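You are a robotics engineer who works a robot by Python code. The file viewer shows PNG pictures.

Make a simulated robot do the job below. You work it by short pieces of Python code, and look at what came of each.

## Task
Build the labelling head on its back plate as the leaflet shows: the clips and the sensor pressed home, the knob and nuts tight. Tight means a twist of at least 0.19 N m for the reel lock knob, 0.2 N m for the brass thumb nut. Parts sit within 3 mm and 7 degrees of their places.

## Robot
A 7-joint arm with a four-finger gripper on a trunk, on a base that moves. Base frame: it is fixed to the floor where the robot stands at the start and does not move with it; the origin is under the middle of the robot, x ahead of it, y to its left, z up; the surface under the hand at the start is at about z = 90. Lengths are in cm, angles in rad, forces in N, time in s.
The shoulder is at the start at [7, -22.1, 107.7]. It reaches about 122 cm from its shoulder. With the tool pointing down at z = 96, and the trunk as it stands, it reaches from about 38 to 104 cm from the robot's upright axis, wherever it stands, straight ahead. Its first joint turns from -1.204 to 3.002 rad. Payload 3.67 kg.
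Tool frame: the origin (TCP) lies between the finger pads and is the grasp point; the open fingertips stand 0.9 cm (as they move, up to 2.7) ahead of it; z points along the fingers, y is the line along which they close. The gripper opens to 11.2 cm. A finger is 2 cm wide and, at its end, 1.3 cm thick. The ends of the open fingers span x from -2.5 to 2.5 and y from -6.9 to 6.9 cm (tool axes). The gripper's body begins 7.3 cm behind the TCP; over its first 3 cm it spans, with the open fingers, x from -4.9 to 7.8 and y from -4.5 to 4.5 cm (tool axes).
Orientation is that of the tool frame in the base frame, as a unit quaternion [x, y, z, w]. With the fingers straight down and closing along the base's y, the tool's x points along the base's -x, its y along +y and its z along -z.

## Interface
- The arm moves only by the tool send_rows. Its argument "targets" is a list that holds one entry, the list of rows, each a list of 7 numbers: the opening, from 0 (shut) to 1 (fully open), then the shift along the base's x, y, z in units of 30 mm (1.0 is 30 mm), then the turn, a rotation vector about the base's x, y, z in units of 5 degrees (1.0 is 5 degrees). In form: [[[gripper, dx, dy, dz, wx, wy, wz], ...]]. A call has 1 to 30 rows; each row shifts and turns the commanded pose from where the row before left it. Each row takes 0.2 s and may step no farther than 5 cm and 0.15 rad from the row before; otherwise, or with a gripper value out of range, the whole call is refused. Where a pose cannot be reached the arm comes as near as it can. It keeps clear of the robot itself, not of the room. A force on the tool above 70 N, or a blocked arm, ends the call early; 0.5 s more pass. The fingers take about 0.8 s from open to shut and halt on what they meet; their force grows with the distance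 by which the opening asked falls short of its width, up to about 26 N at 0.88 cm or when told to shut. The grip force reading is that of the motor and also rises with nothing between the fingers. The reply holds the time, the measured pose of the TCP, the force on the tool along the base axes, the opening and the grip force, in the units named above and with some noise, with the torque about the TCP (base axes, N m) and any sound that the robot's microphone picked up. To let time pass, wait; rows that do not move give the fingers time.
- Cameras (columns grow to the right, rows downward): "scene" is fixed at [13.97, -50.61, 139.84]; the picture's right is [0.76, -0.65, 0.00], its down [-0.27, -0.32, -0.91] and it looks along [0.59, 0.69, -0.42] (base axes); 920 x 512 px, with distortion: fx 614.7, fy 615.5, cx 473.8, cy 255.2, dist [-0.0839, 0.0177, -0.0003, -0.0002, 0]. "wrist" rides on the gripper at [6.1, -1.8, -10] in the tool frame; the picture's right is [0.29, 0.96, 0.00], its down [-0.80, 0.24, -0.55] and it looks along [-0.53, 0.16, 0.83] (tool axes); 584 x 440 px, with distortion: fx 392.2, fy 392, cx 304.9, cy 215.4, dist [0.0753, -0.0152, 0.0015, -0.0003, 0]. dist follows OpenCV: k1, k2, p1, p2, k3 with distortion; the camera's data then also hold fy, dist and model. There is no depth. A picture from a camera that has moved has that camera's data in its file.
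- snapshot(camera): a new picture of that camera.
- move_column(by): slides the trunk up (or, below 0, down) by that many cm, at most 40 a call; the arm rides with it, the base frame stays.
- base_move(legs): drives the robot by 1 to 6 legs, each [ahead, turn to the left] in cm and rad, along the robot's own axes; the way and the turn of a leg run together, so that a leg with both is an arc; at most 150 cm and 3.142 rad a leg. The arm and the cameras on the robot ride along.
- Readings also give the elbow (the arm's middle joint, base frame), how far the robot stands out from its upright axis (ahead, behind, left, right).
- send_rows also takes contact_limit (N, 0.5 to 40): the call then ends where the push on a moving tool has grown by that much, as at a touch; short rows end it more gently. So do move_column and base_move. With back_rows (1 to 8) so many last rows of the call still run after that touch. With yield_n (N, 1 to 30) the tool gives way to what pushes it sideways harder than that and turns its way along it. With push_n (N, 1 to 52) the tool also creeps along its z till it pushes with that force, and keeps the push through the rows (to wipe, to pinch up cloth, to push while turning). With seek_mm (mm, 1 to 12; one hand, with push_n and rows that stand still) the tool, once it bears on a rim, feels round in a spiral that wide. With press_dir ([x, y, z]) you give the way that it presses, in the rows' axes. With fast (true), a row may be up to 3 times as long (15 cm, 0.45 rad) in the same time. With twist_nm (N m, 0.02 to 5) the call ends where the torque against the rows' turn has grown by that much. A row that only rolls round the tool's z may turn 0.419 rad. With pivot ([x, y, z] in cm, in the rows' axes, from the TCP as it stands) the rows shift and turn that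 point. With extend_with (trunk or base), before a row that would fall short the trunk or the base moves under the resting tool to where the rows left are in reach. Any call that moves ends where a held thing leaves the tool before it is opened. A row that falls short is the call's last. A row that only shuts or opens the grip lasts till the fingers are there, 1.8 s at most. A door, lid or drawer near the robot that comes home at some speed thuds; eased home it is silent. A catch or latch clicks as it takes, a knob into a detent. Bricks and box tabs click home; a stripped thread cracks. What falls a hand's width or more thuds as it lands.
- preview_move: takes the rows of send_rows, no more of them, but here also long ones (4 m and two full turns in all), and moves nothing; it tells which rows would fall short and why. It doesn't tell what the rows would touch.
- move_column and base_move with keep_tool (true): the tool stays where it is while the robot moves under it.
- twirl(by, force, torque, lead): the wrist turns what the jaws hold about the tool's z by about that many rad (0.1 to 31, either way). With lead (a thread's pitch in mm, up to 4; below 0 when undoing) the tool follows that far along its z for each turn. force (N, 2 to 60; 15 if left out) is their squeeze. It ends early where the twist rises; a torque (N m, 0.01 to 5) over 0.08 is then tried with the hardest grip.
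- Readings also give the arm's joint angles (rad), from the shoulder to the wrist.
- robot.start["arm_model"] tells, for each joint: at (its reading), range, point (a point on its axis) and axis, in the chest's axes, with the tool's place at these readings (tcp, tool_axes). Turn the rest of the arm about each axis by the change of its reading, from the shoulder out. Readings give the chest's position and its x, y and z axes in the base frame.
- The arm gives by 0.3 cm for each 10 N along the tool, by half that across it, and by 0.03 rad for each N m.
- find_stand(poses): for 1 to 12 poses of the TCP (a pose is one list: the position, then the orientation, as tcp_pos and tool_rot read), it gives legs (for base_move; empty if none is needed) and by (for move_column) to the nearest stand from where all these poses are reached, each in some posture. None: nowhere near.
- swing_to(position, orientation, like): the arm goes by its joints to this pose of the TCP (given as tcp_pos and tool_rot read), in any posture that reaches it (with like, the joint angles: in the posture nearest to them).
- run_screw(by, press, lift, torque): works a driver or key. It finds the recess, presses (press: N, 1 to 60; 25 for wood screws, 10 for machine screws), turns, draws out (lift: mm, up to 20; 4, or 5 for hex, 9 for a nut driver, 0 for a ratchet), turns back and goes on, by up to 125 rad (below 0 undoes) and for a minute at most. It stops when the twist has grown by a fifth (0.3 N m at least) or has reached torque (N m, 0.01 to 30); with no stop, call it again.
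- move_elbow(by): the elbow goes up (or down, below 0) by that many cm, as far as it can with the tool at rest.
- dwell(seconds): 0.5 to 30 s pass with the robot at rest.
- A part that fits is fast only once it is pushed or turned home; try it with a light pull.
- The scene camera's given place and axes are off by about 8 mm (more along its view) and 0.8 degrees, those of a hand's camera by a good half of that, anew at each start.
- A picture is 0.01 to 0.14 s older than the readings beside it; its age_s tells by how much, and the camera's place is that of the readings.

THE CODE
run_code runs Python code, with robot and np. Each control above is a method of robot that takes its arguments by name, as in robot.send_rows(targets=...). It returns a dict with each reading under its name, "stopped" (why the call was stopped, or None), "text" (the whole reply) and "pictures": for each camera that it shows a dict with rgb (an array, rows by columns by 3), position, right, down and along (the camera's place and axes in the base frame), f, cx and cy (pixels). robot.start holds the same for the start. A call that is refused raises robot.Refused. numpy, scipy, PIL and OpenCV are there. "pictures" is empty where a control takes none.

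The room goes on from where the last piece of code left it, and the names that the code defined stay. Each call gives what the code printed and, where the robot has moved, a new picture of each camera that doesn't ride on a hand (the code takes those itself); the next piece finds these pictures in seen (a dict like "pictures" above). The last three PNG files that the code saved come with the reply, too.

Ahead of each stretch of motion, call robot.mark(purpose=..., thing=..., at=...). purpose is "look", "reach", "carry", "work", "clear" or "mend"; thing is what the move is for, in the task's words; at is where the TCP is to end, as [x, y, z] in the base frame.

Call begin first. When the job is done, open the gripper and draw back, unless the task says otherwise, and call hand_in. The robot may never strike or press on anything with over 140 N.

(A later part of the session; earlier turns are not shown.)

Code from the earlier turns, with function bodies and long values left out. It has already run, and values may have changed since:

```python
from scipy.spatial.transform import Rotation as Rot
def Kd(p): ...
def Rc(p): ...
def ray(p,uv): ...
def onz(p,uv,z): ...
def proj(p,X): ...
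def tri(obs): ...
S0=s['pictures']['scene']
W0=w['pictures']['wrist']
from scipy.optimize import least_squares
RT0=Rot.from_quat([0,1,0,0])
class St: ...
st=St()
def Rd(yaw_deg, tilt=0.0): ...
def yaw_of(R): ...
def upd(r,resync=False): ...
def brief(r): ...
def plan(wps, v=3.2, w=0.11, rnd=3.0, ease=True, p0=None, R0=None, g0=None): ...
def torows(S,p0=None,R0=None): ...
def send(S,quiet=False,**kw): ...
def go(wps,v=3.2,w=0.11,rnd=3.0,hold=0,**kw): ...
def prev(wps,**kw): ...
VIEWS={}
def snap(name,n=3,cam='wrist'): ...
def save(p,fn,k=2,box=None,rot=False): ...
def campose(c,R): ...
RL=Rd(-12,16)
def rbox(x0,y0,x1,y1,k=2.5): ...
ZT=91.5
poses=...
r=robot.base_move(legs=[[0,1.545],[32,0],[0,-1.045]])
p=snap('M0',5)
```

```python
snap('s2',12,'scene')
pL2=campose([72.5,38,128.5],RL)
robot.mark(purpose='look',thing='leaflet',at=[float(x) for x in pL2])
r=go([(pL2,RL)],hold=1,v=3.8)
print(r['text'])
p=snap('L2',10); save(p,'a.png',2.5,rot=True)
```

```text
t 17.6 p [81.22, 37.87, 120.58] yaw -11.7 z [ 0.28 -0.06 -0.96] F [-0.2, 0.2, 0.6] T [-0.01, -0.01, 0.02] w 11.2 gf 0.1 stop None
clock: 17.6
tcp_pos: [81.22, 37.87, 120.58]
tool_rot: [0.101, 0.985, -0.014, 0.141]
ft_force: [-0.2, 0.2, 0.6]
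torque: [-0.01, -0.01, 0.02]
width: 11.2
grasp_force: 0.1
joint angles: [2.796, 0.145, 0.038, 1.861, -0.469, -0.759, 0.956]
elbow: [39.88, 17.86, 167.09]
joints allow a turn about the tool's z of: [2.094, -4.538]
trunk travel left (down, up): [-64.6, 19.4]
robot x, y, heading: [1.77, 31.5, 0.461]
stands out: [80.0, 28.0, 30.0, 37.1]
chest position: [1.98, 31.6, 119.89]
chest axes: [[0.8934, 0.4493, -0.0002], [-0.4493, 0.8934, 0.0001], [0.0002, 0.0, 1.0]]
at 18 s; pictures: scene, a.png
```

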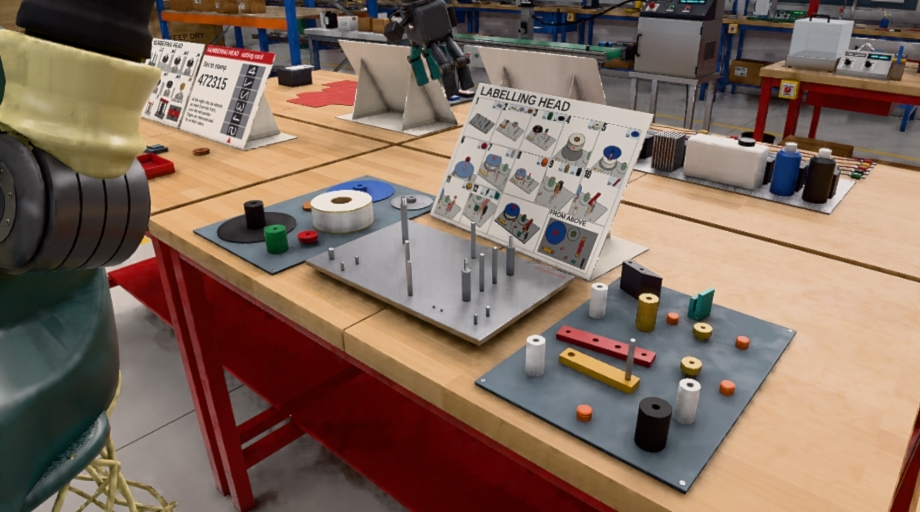

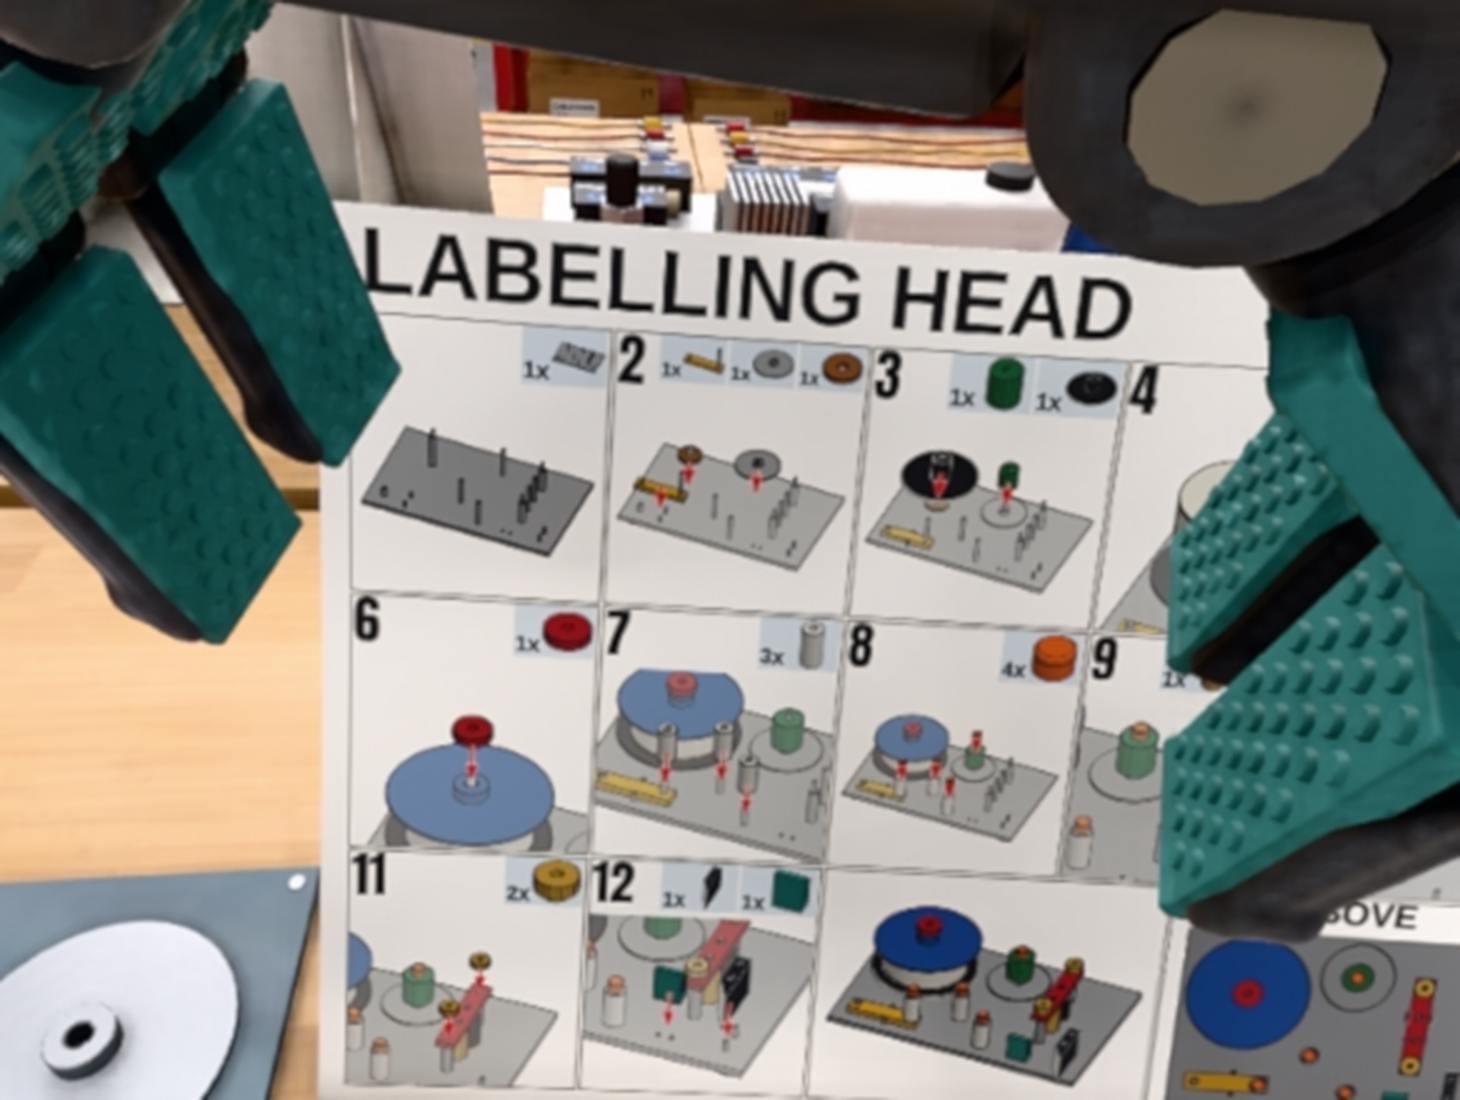

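```python
p=VIEWS['L2']
save(p,'a.png',7,rbox(600,325,1140,610),rot=True)
save(p,'b.png',7,rbox(340,845,830,1100),rot=True)
save(VIEWS['s2'],'c.png',6,(540,240,800,400))
```

```text
at 18 s; pictures: a.png, b.png, c.png
```

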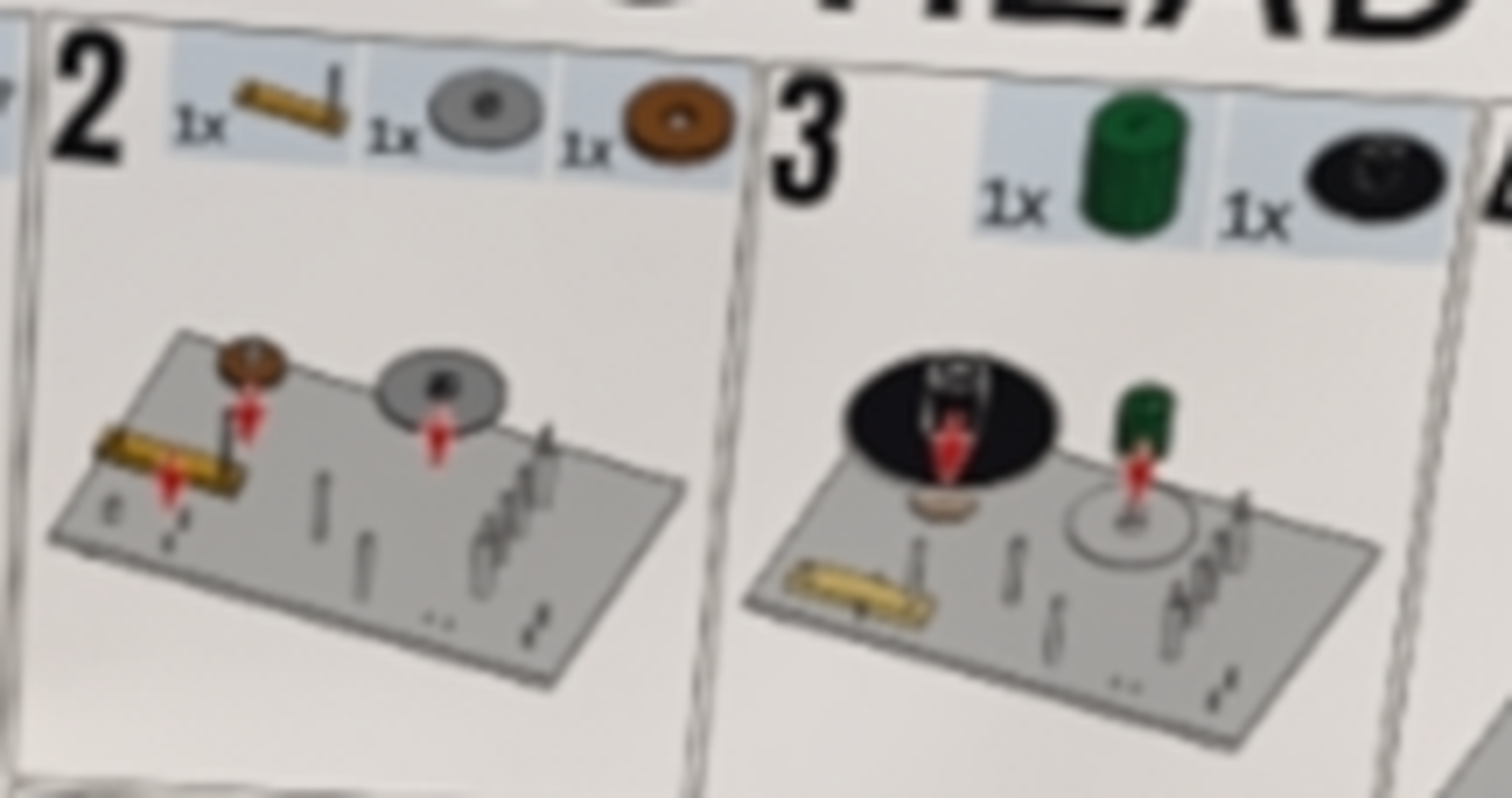

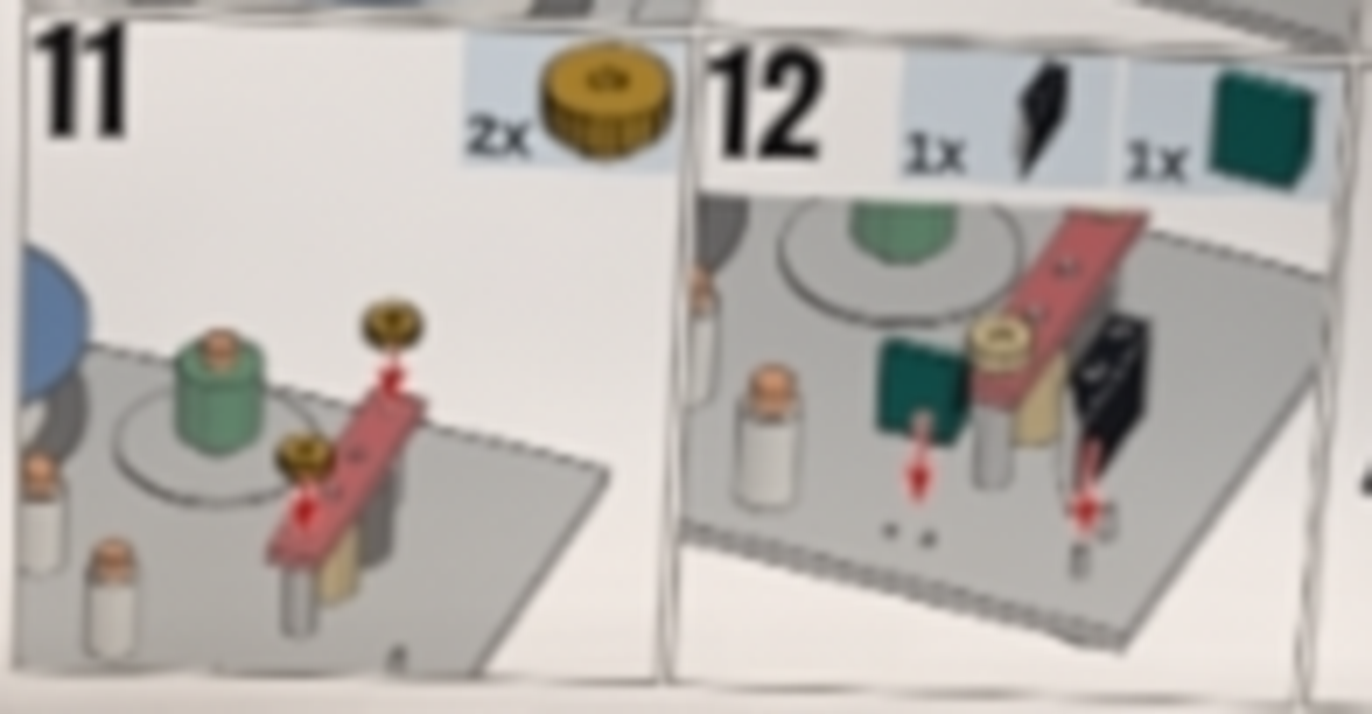

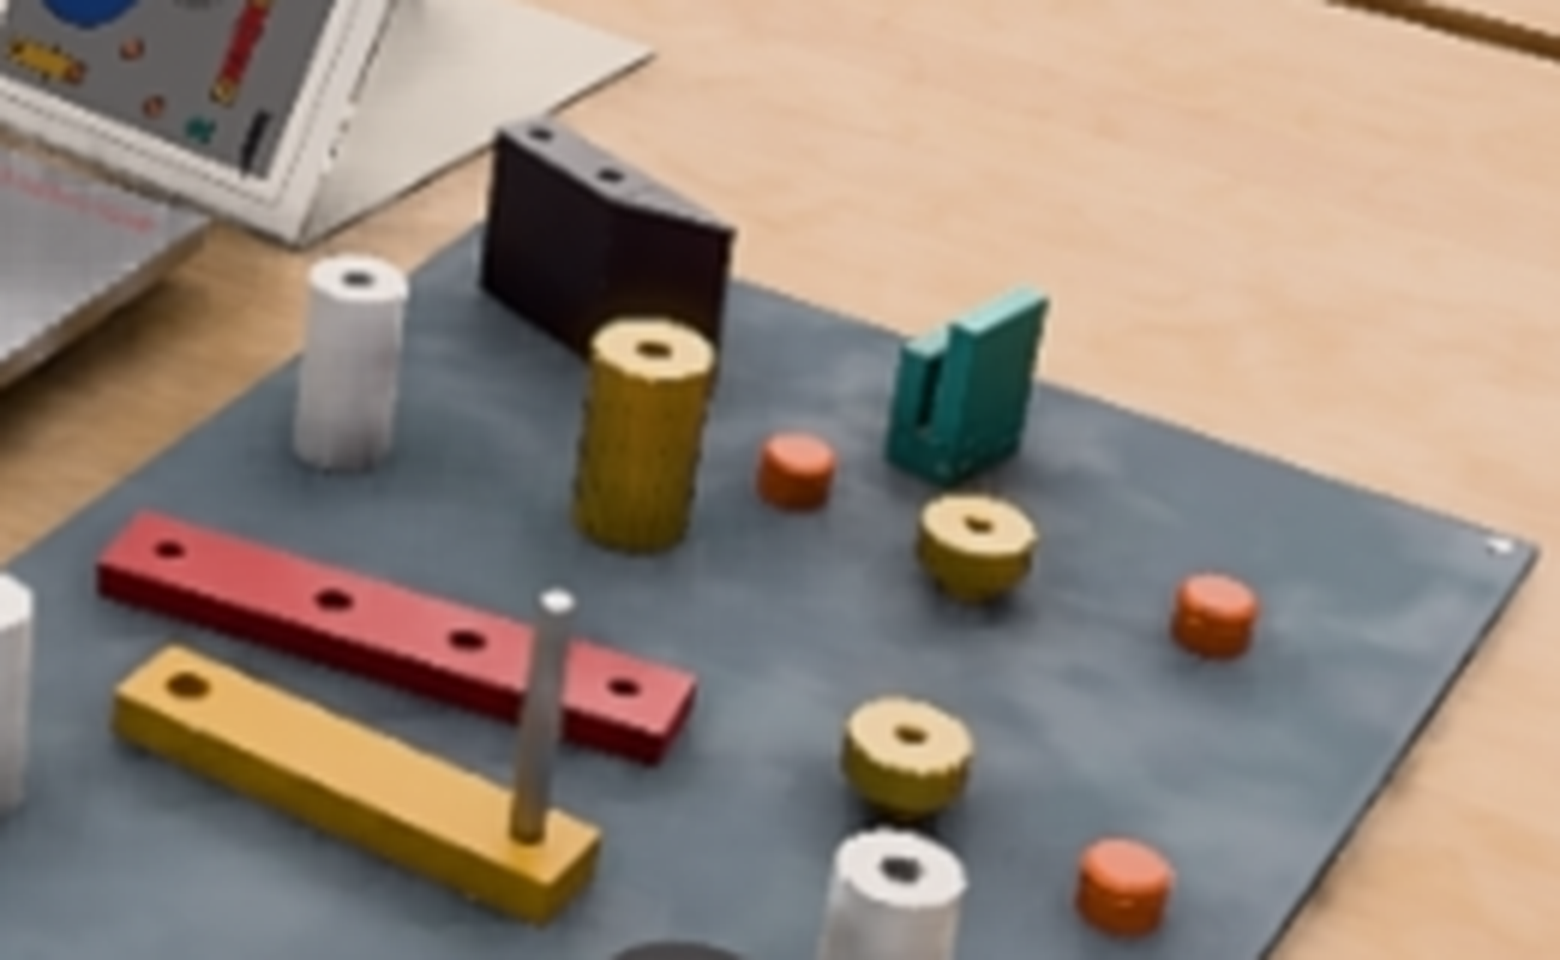

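```python
robot.mark(purpose='reach',thing='yellow dancer arm',at=[69.,-7.,104.])
r=go([([59,25,117],Rd(0))],hold=1)
p=snap('V1',10); save(p,'a.png',2.5)
```

```text
t 21.1 p [58.92, 24.87, 116.95] yaw 0.1 z [-0.  0. -1.] F [-1.0, -0.5, 0.4] T [-0.01, 0.0, -0.03] w 11.2 gf 0.0 stop None
at 21 s; pictures: scene, a.png
```

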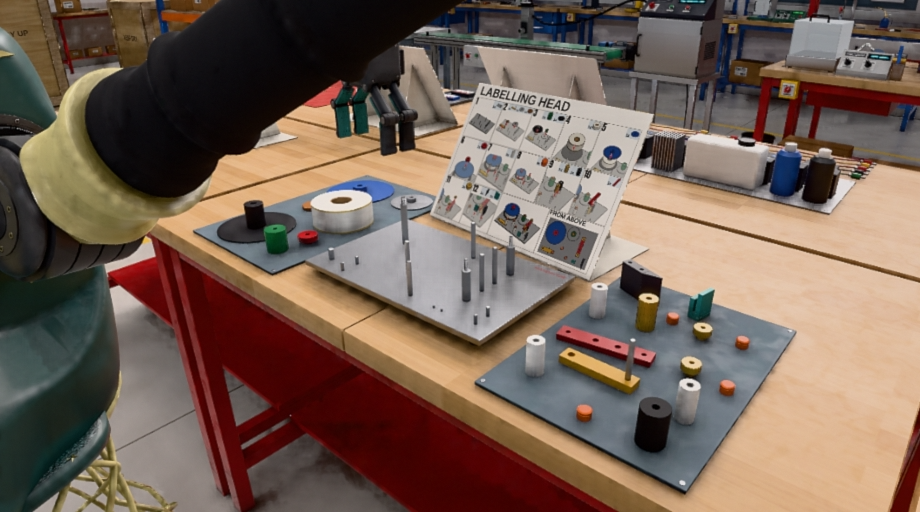

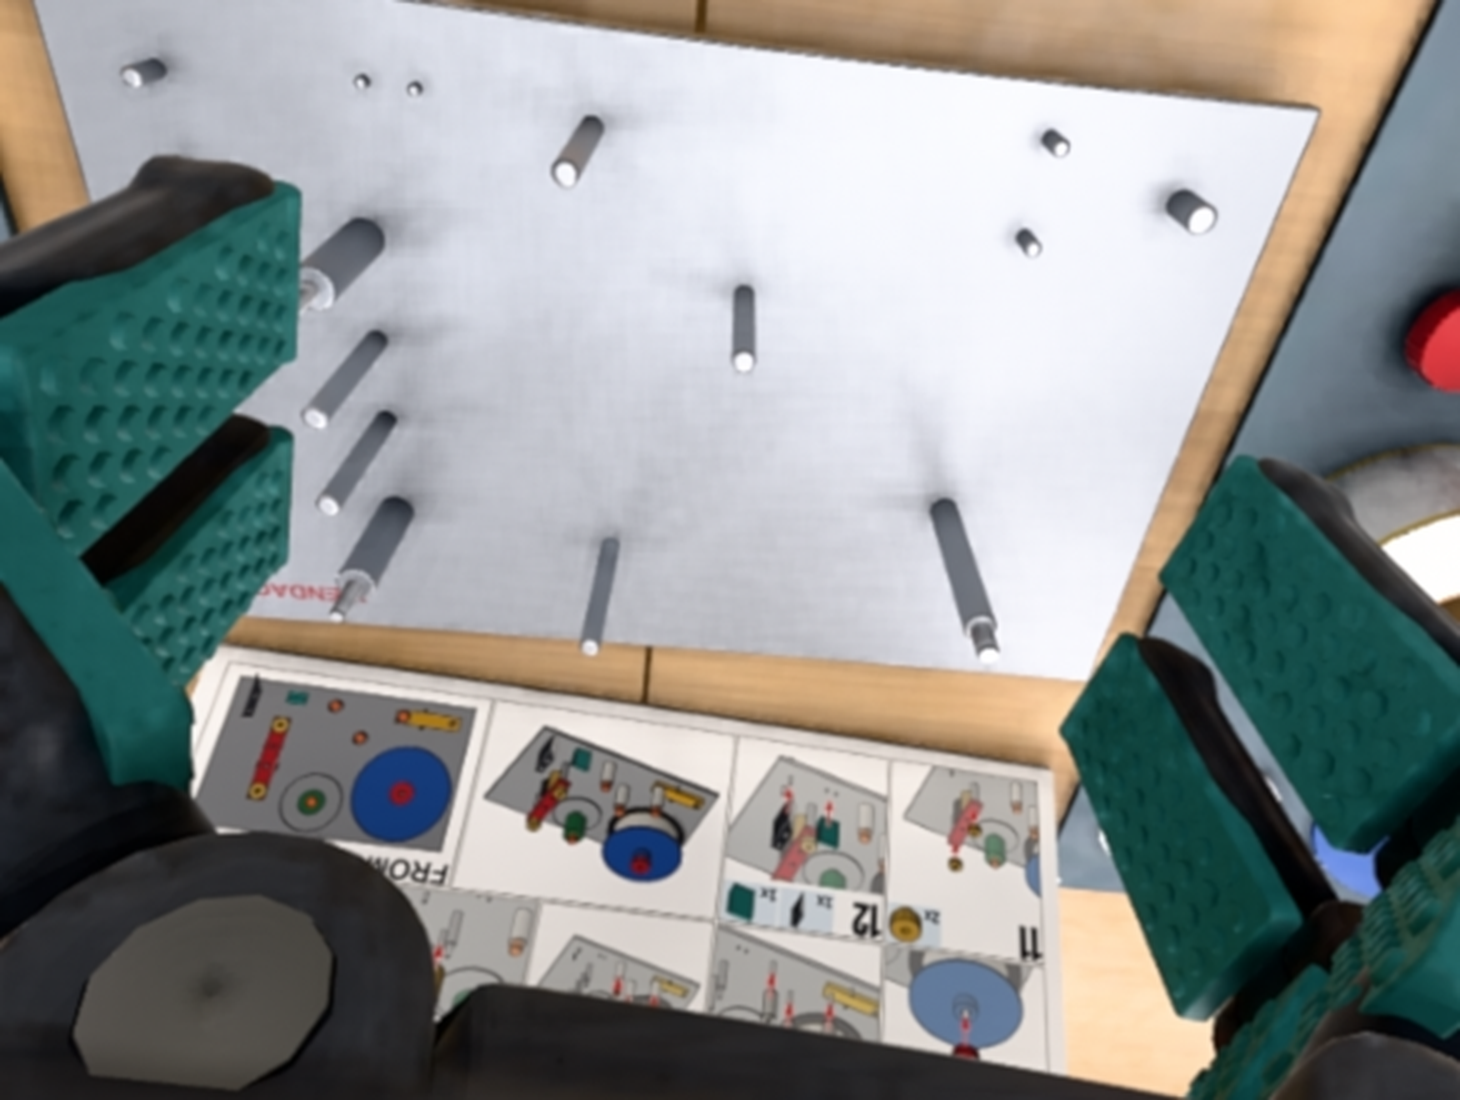

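```python
print(tri([(S0,np.array([1142,709])/2),(W0,np.array([564,210])/2)]))
r=go([([67,-7,113],Rd(85))],hold=1,w=0.13)
print(r['text'])
p=snap('V2',10); save(p,'a.png',2.5)
```

```text
(array([68.05, -6.85, 93.55]), [array([ 1. , -0.2]), array([ 1.1, -0.8])])
t 25.3 p [66.69, -7.06, 112.99] yaw 85.1 z [-0.  0. -1.] F [0.9, 0.2, -0.8] T [-0.01, -0.03, 0.0] w 11.2 gf 0.1 stop None
clock: 25.3
tcp_pos: [66.69, -7.06, 112.99]
tool_rot: [-0.676, 0.737, 0.002, -0.001]
ft_force: [0.9, 0.2, -0.8]
torque: [-0.01, -0.03, 0.0]
width: 11.2
grasp_force: 0.1
joint angles: [2.101, 1.84, 1.491, 2.114, -1.457, -2.012, -0.714]
elbow: [33.25, -34.65, 114.1]
joints allow a turn about the tool's z of: [3.665, -2.269]
trunk travel left (down, up): [-64.6, 19.4]
robot x, y, heading: [1.77, 31.5, 0.461]
stands out: [48.4, 28.0, 30.0, 80.7]
chest position: [2.0, 31.48, 119.69]
chest axes: [[0.8933, 0.4494, -0.0001], [-0.4494, 0.8933, 0.0006], [0.0003, -0.0006, 1.0]]
at 25 s; pictures: scene, a.png
```

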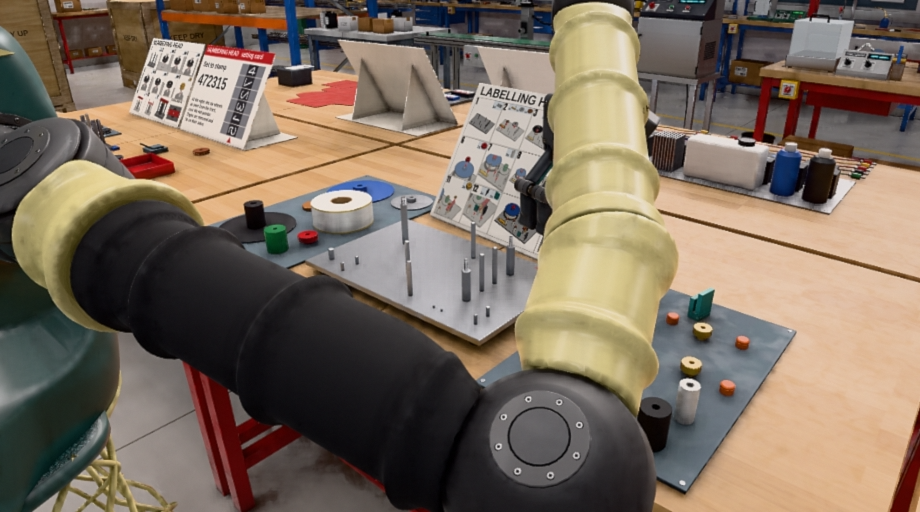

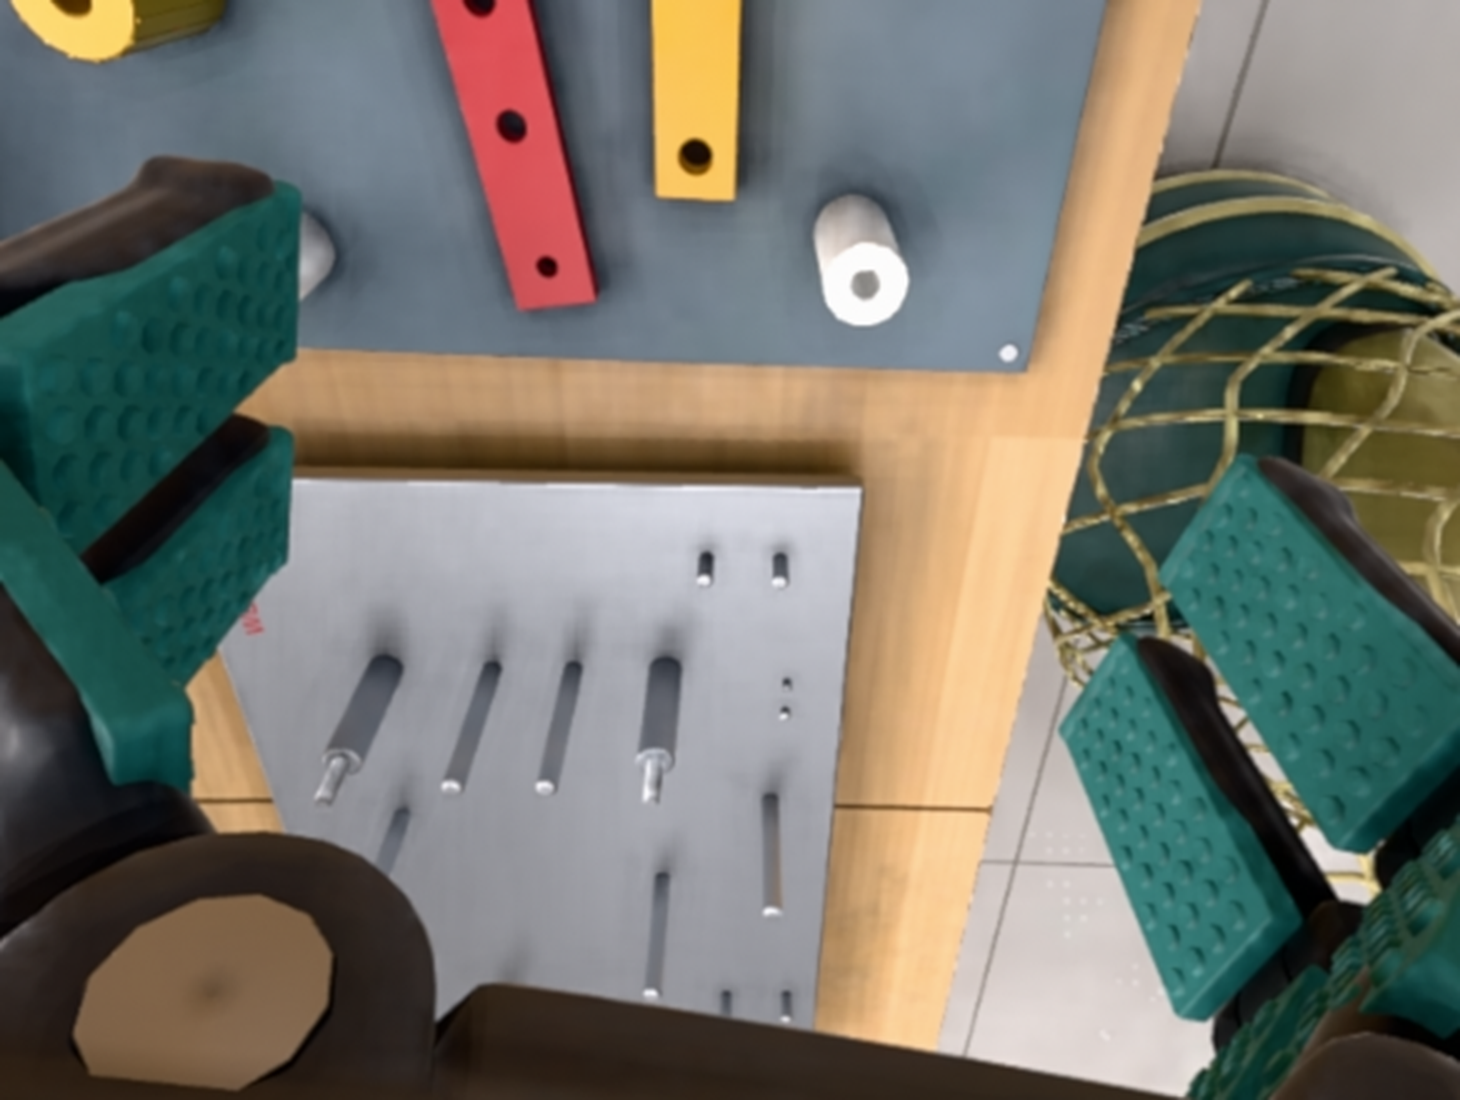

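```python
AM=robot.start['arm_model']; Q0=np.array(AM['at']); QR=np.array(AM['range']); AP=np.array(AM['point']); AA=np.array(AM['axis']); AA=AA/np.linalg.norm(AA,axis=1,keepdims=True)
def fk(q,chest_p,chest_ax):
    R=np.eye(3); t=np.zeros(3); el=None
    for i in range(7):
        Ri=Rot.from_rotvec(AA[i]*(q[i]-Q0[i])).as_matrix(); ti=AP[i]-Ri@AP[i]
        t=R@ti+t; R=R@Ri
        if i==2: el=R@AP[3]+t
    C=np.array(chest_ax).T
    TA=np.array(AM['tool_axes']).T
    return C@(R@np.array(AM['tcp'])+t)+chest_p, C@R@TA, C@el+chest_p
r=st.last
print(fk(r['joint angles'],np.array(r['chest position']),r['chest axes']))
CH=np.array(r['chest position']); CAX=r['chest axes']
def ik(p,R,dz=0,q0=None,up=True):
    cp=CH+[0,0,dz]
    def f(q):
        a,M,e=fk(q,cp,CAX)
        return np.r_[(a-p),30*(Rot.from_matrix(M)*R.inv()).as_rotvec(),0.02*q[4],0.005*(e[2]-200)]
    q0=np.array([2.4,.3,0.2,1.8,0,-1.,0.]) if q0 is None else q0
    s=least_squares(f,q0,bounds=(QR[:,0]+.03,QR[:,1]-.03))
    a,M,e=fk(s.x,cp,CAX)
    return s.x,np.linalg.norm(a-p),e
for dz in (0,10,18):
    print('dz',dz)
    for p in [(68,-7,96),(68,-7,110),(62,-23,97),(62,-23,110),(90,-20,96),(59,14,97),(59,14,110),(56,42,96),(56,42,110),(76,42,112),(55,68,98),(55,68,110),(83,74,96),(83,74,110)]:
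        q,e,el=ik(np.array(p,float),Rd(60),dz); print(p,q,round(e,2),el)
```

```text
(array([ 66.82,  -7.19, 112.91]), array([[-0.08, -1.  , -0.  ],
       [-1.  ,  0.08,  0.  ],
       [-0.  ,  0.  , -1.  ]]), array([ 33.32, -34.72, 114.21]))
dz 0
(68, -7, 96) [ 2.74  0.44 -0.79  2.14 -0.   -0.41 -1.46] 0.0 [ 47.55   1.97 160.79]
(68, -7, 110) [ 2.91  0.27 -0.85  2.11 -0.   -0.68 -1.46] 0.0 [ 37.8    6.25 167.21]
(62, -23, 97) [ 2.88  0.56 -1.1   2.06 -0.   -0.47 -1.76] 0.0 [ 43.    -6.58 160.21]
(62, -23, 110) [ 2.94  0.35 -1.16  2.03  0.08 -0.71 -1.83] 0.0 [ 37.6    0.95 166.03]
(90, -20, 96) [ 2.49  0.67 -0.68  1.45 -0.   -0.8  -1.5 ] 0.0 [ 56.87  -3.92 149.15]
(59, 14, 97) [ 2.74  0.2  -0.44  2.45 -0.   -0.24 -1.07] 0.0 [ 44.1   14.31 164.92]
(59, 14, 110) [ 2.94 -0.04 -0.55  2.41  0.26 -0.59 -1.33] 0.0 [ 30.19  21.32 170.  ]
(56, 42, 96) [ 2.63 -0.08  0.14  2.32 -0.   -0.3  -0.42] 0.0 [ 41.77  31.78 162.98]
(56, 42, 110) [ 2.9  -0.04  0.15  2.29 -0.   -0.61 -0.42] 0.0 [ 31.15  24.16 169.31]
(76, 42, 112) [ 2.68  0.01 -0.02  1.87 -0.   -0.81 -0.61] 0.0 [ 42.22  26.14 164.55]
(55, 68, 98) [ 2.53 -0.3   0.4   1.89 -0.   -0.58 -0.08] 0.0 [ 38.2   43.75 158.18]
(55, 68, 110) [ 2.69 -0.23  0.45  1.86 -0.   -0.78 -0.08] 0.0 [ 34.23  38.01 163.55]
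(83, 74, 96) [ 2.12 -0.23  0.14  1.16 -0.   -0.95 -0.31] 0.0 [ 52.59  46.25 143.09]
(83, 74, 110) [ 2.27 -0.21  0.17  1.12 -0.   -1.13 -0.31] 0.0 [ 49.81  43.72 149.42]
dz 10
(68, -7, 96) [ 2.57  0.58 -0.71  2.11 -0.   -0.24 -1.46] 0.0 [ 54.22  -0.95 163.87]
(68, -7, 110) [ 2.79  0.39 -0.81  2.14 -0.   -0.48 -1.46] 0.0 [ 44.72   3.22 173.02]
(62, -23, 97) [ 2.77  0.72 -1.04  2.04 -0.   -0.32 -1.76] 0.0 [ 48.11 -11.   163.65]
(62, -23, 110) [ 2.91  0.51 -1.12  2.06 -0.   -0.53 -1.76] 0.0 [ 41.4   -5.2  171.84]
(90, -20, 96) [ 2.34  0.75 -0.59  1.42 -0.   -0.69 -1.5 ] 0.0 [ 60.13  -5.5  153.  ]
(59, 14, 97) [ 2.5   0.31 -0.38  2.42 -0.   -0.02 -1.07] 0.0 [ 54.5   14.1  167.07]
(59, 14, 110) [ 2.8   0.17 -0.46  2.45 -0.   -0.31 -1.07] 0.0 [ 40.74  14.38 176.68]
(56, 42, 96) [ 2.4  -0.11  0.12  2.29 -0.   -0.11 -0.42] 0.0 [ 48.96  36.95 165.5 ]
(56, 42, 110) [ 2.71 -0.07  0.14  2.32 -0.   -0.38 -0.42] 0.0 [ 38.68  29.57 175.3 ]
(76, 42, 112) [ 2.54  0.02 -0.02  1.9  -0.   -0.64 -0.61] 0.0 [ 47.49  28.61 170.55]
(55, 68, 98) [ 2.37 -0.36  0.35  1.87 -0.   -0.44 -0.08] 0.0 [ 41.47  48.47 162.01]
(55, 68, 110) [ 2.56 -0.29  0.41  1.89 -0.   -0.62 -0.08] 0.0 [ 37.53  42.77 169.23]
(83, 74, 96) [ 1.99 -0.25  0.11  1.13 -0.   -0.85 -0.31] 0.0 [ 54.52  48.01 146.96]
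(83, 74, 110) [ 2.17 -0.23  0.15  1.16 -0.   -1.   -0.31] 0.0 [ 51.78  45.51 155.17]
dz 18
(68, -7, 96) [ 2.42  0.67 -0.62  2.06 -0.   -0.14 -1.46] 0.0 [ 58.73  -2.93 165.21]
(68, -7, 110) [ 2.68  0.5  -0.76  2.14 -0.   -0.34 -1.46] 0.0 [ 50.32   0.76 176.24]
(62, -23, 97) [ 2.66  0.84 -0.96  1.99 -0.   -0.21 -1.76] 0.0 [ 51.64 -14.05 165.3 ]
(62, -23, 110) [ 2.83  0.64 -1.08  2.05 -0.   -0.39 -1.76] 0.0 [ 45.62  -8.85 175.14]
(90, -20, 96) [ 2.2   0.81 -0.48  1.37 -0.   -0.62 -1.5 ] 0.0 [ 62.36  -6.58 155.2 ]
(59, 14, 97) [ 2.3   0.37 -0.32  2.36  0.    0.12 -1.07] 0.0 [ 61.12  13.96 167.24]
(59, 14, 110) [ 2.62  0.26 -0.42  2.44 -0.   -0.12 -1.07] 0.0 [ 49.52  14.2  179.34]
(56, 42, 96) [ 2.23 -0.12  0.09  2.24 -0.    0.02 -0.42] 0.0 [ 53.63  40.31 166.2 ]
(56, 42, 110) [ 2.54 -0.09  0.13  2.32 -0.   -0.22 -0.42] 0.0 [ 44.78  33.94 178.26]
(76, 42, 112) [ 2.42  0.02 -0.02  1.91 -0.   -0.51 -0.61] 0.0 [ 51.85  30.66 174.21]
(55, 68, 98) [ 2.22 -0.37  0.32  1.83 -0.13 -0.35  0.03] 0.0 [ 45.23  50.8  164.03]
(55, 68, 110) [ 2.44 -0.34  0.37  1.88 -0.   -0.49 -0.08] 0.0 [ 40.2   46.63 172.66]
(83, 74, 96) [ 1.87 -0.26  0.08  1.06 -0.   -0.8  -0.31] 0.0 [ 55.76  49.14 149.09]
(83, 74, 110) [ 2.07 -0.24  0.13  1.15 -0.   -0.91 -0.31] 0.0 [ 53.39  46.98 158.8 ]
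at 25 s; pictures: none, as the robot has not moved
```

```python
CH0=CH.copy()
for back,dz in ((0,6),(7,5),(9,6)):
    CH=CH0-back*np.array(CAX[0]); print('back',back,'dz',dz)
    for p in [(68,-7,96),(62,-23,97),(62,-23,110),(90,-20,96),(59,14,97),(59,14,112),(56,42,96),(56,42,112),(76,42,100),(55,68,98),(83,74,96),(83,74,112)]:
        q,e,el=ik(np.array(p,float),Rd(60),dz); print(p,q,round(e,2),el)
CH=CH0.copy()
```

```text
back 0 dz 6
(68, -7, 96) [ 2.64  0.52 -0.74  2.13 -0.   -0.3  -1.46] 0.0 [ 51.66   0.17 162.85]
(62, -23, 97) [ 2.82  0.65 -1.07  2.05 -0.   -0.37 -1.76] 0.0 [ 46.13  -9.29 162.47]
(62, -23, 110) [ 2.94  0.45 -1.13  2.05  0.   -0.6  -1.76] 0.0 [ 39.32  -3.29 169.75]
(90, -20, 96) [ 2.41  0.72 -0.63  1.44 -0.   -0.73 -1.5 ] 0.0 [ 58.87  -4.89 151.61]
(59, 14, 97) [ 2.6   0.27 -0.41  2.44 -0.   -0.1  -1.07] 0.0 [ 50.56  14.18 166.54]
(59, 14, 112) [ 2.93  0.11 -0.48  2.43 -0.   -0.47 -1.07] 0.0 [ 34.09  14.52 175.33]
(56, 42, 96) [ 2.49 -0.1   0.12  2.31 -0.   -0.18 -0.42] 0.0 [ 46.22  34.98 164.75]
(56, 42, 112) [ 2.83 -0.05  0.15  2.31 -0.   -0.52 -0.42] 0.0 [ 34.08  26.26 174.01]
(76, 42, 100) [ 2.42  0.02 -0.02  1.91 -0.   -0.51 -0.61] 0.0 [ 51.85  30.66 162.21]
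(55, 68, 98) [ 2.44 -0.34  0.37  1.88 -0.   -0.49 -0.08] 0.0 [ 40.2   46.63 160.66]
(83, 74, 96) [ 2.05 -0.24  0.12  1.14 -0.   -0.89 -0.31] 0.0 [ 53.78  47.34 145.57]
(83, 74, 112) [ 2.23 -0.22  0.17  1.14 -0.   -1.07 -0.31] 0.0 [ 50.57  44.41 153.89]
back 7 dz 5
(68, -7, 96) [ 2.58  0.49 -0.64  2.02 -0.   -0.39 -1.37] 0.0 [ 47.34  -0.1  161.07]
(62, -23, 97) [ 2.74  0.62 -0.94  1.98 -0.   -0.44 -1.65] 0.0 [ 42.59  -9.55 161.09]
(62, -23, 110) [ 2.88  0.45 -1.01  1.97 -0.   -0.65 -1.65] 0.0 [ 35.68  -4.75 168.08]
(90, -20, 96) [ 2.3   0.7  -0.53  1.28 -0.   -0.82 -1.43] 0.0 [ 55.09  -5.82 148.09]
(59, 14, 97) [ 2.57  0.23 -0.35  2.3  -0.   -0.22 -1.  ] 0.0 [ 44.78  13.31 165.13]
(59, 14, 112) [ 2.86  0.12 -0.4   2.29 -0.   -0.55 -1.  ] 0.0 [ 30.93  12.63 173.22]
(56, 42, 96) [ 2.47 -0.09  0.11  2.16 -0.   -0.31 -0.44] 0.0 [ 41.22  31.84 162.82]
(56, 42, 112) [ 2.76 -0.05  0.13  2.15 -0.   -0.61 -0.44] 0.0 [ 30.93  24.76 171.45]
(76, 42, 100) [ 2.35  0.02 -0.02  1.72 -0.   -0.63 -0.61] 0.0 [ 47.66  28.6  158.68]
(55, 68, 98) [ 2.37 -0.32  0.32  1.72 -0.   -0.61 -0.13] 0.0 [ 36.55  43.88 157.5 ]
(83, 74, 96) [ 1.9  -0.24  0.08  0.81 -0.   -1.08 -0.33] 0.0 [ 49.91  44.99 137.65]
(83, 74, 112) [ 2.07 -0.22  0.12  0.8  -0.   -1.25 -0.33] 0.0 [ 47.84  43.18 145.6 ]
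back 9 dz 6
(68, -7, 96) [ 2.54  0.5  -0.61  1.98 -0.   -0.4  -1.35] 0.0 [ 46.87  -0.5  160.91]
(62, -23, 97) [ 2.7   0.63 -0.9   1.95 -0.   -0.44 -1.62] 0.0 [ 42.2  -10.09 161.08]
(62, -23, 110) [ 2.85  0.46 -0.97  1.95 -0.   -0.65 -1.62] 0.0 [ 35.34  -5.62 168.26]
(90, -20, 96) [ 2.25  0.71 -0.49  1.23 -0.   -0.84 -1.41] 0.0 [ 54.35  -6.24 147.42]
(59, 14, 97) [ 2.53  0.24 -0.33  2.26 -0.   -0.23 -0.98] 0.0 [ 44.33  13.04 164.98]
(59, 14, 112) [ 2.82  0.13 -0.38  2.25 -0.   -0.54 -0.98] 0.0 [ 31.16  12.18 173.37]
(56, 42, 96) [ 2.43 -0.09  0.1   2.11 -0.   -0.32 -0.45] 0.0 [ 40.63  31.54 162.55]
(56, 42, 112) [ 2.71 -0.05  0.12  2.1  -0.   -0.61 -0.45] 0.0 [ 30.82  24.87 171.43]
(76, 42, 100) [ 2.31  0.02 -0.02  1.66 -0.   -0.65 -0.6 ] 0.0 [ 47.06  28.29 158.08]
(55, 68, 98) [ 2.33 -0.33  0.3   1.66 -0.   -0.62 -0.14] 0.0 [ 35.88  43.61 156.98]
(83, 74, 96) [ 1.83 -0.24  0.06  0.68 -0.   -1.14 -0.33] 0.0 [ 48.91  44.43 134.89]
(83, 74, 112) [ 1.99 -0.23  0.1   0.67 -0.   -1.31 -0.33] 0.0 [ 47.27  43.01 143.08]
at 25 s; pictures: none, as the robot has not moved
```

```python
save(VIEWS['s2'],'a.png',5,(300,185,590,350))
save(VIEWS['s2'],'b.png',4,(465,250,805,500))
save(VIEWS['s2'],'c.png',6,(185,165,445,285))
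```

```text
at 25 s; pictures: a.png, b.png, c.png
```

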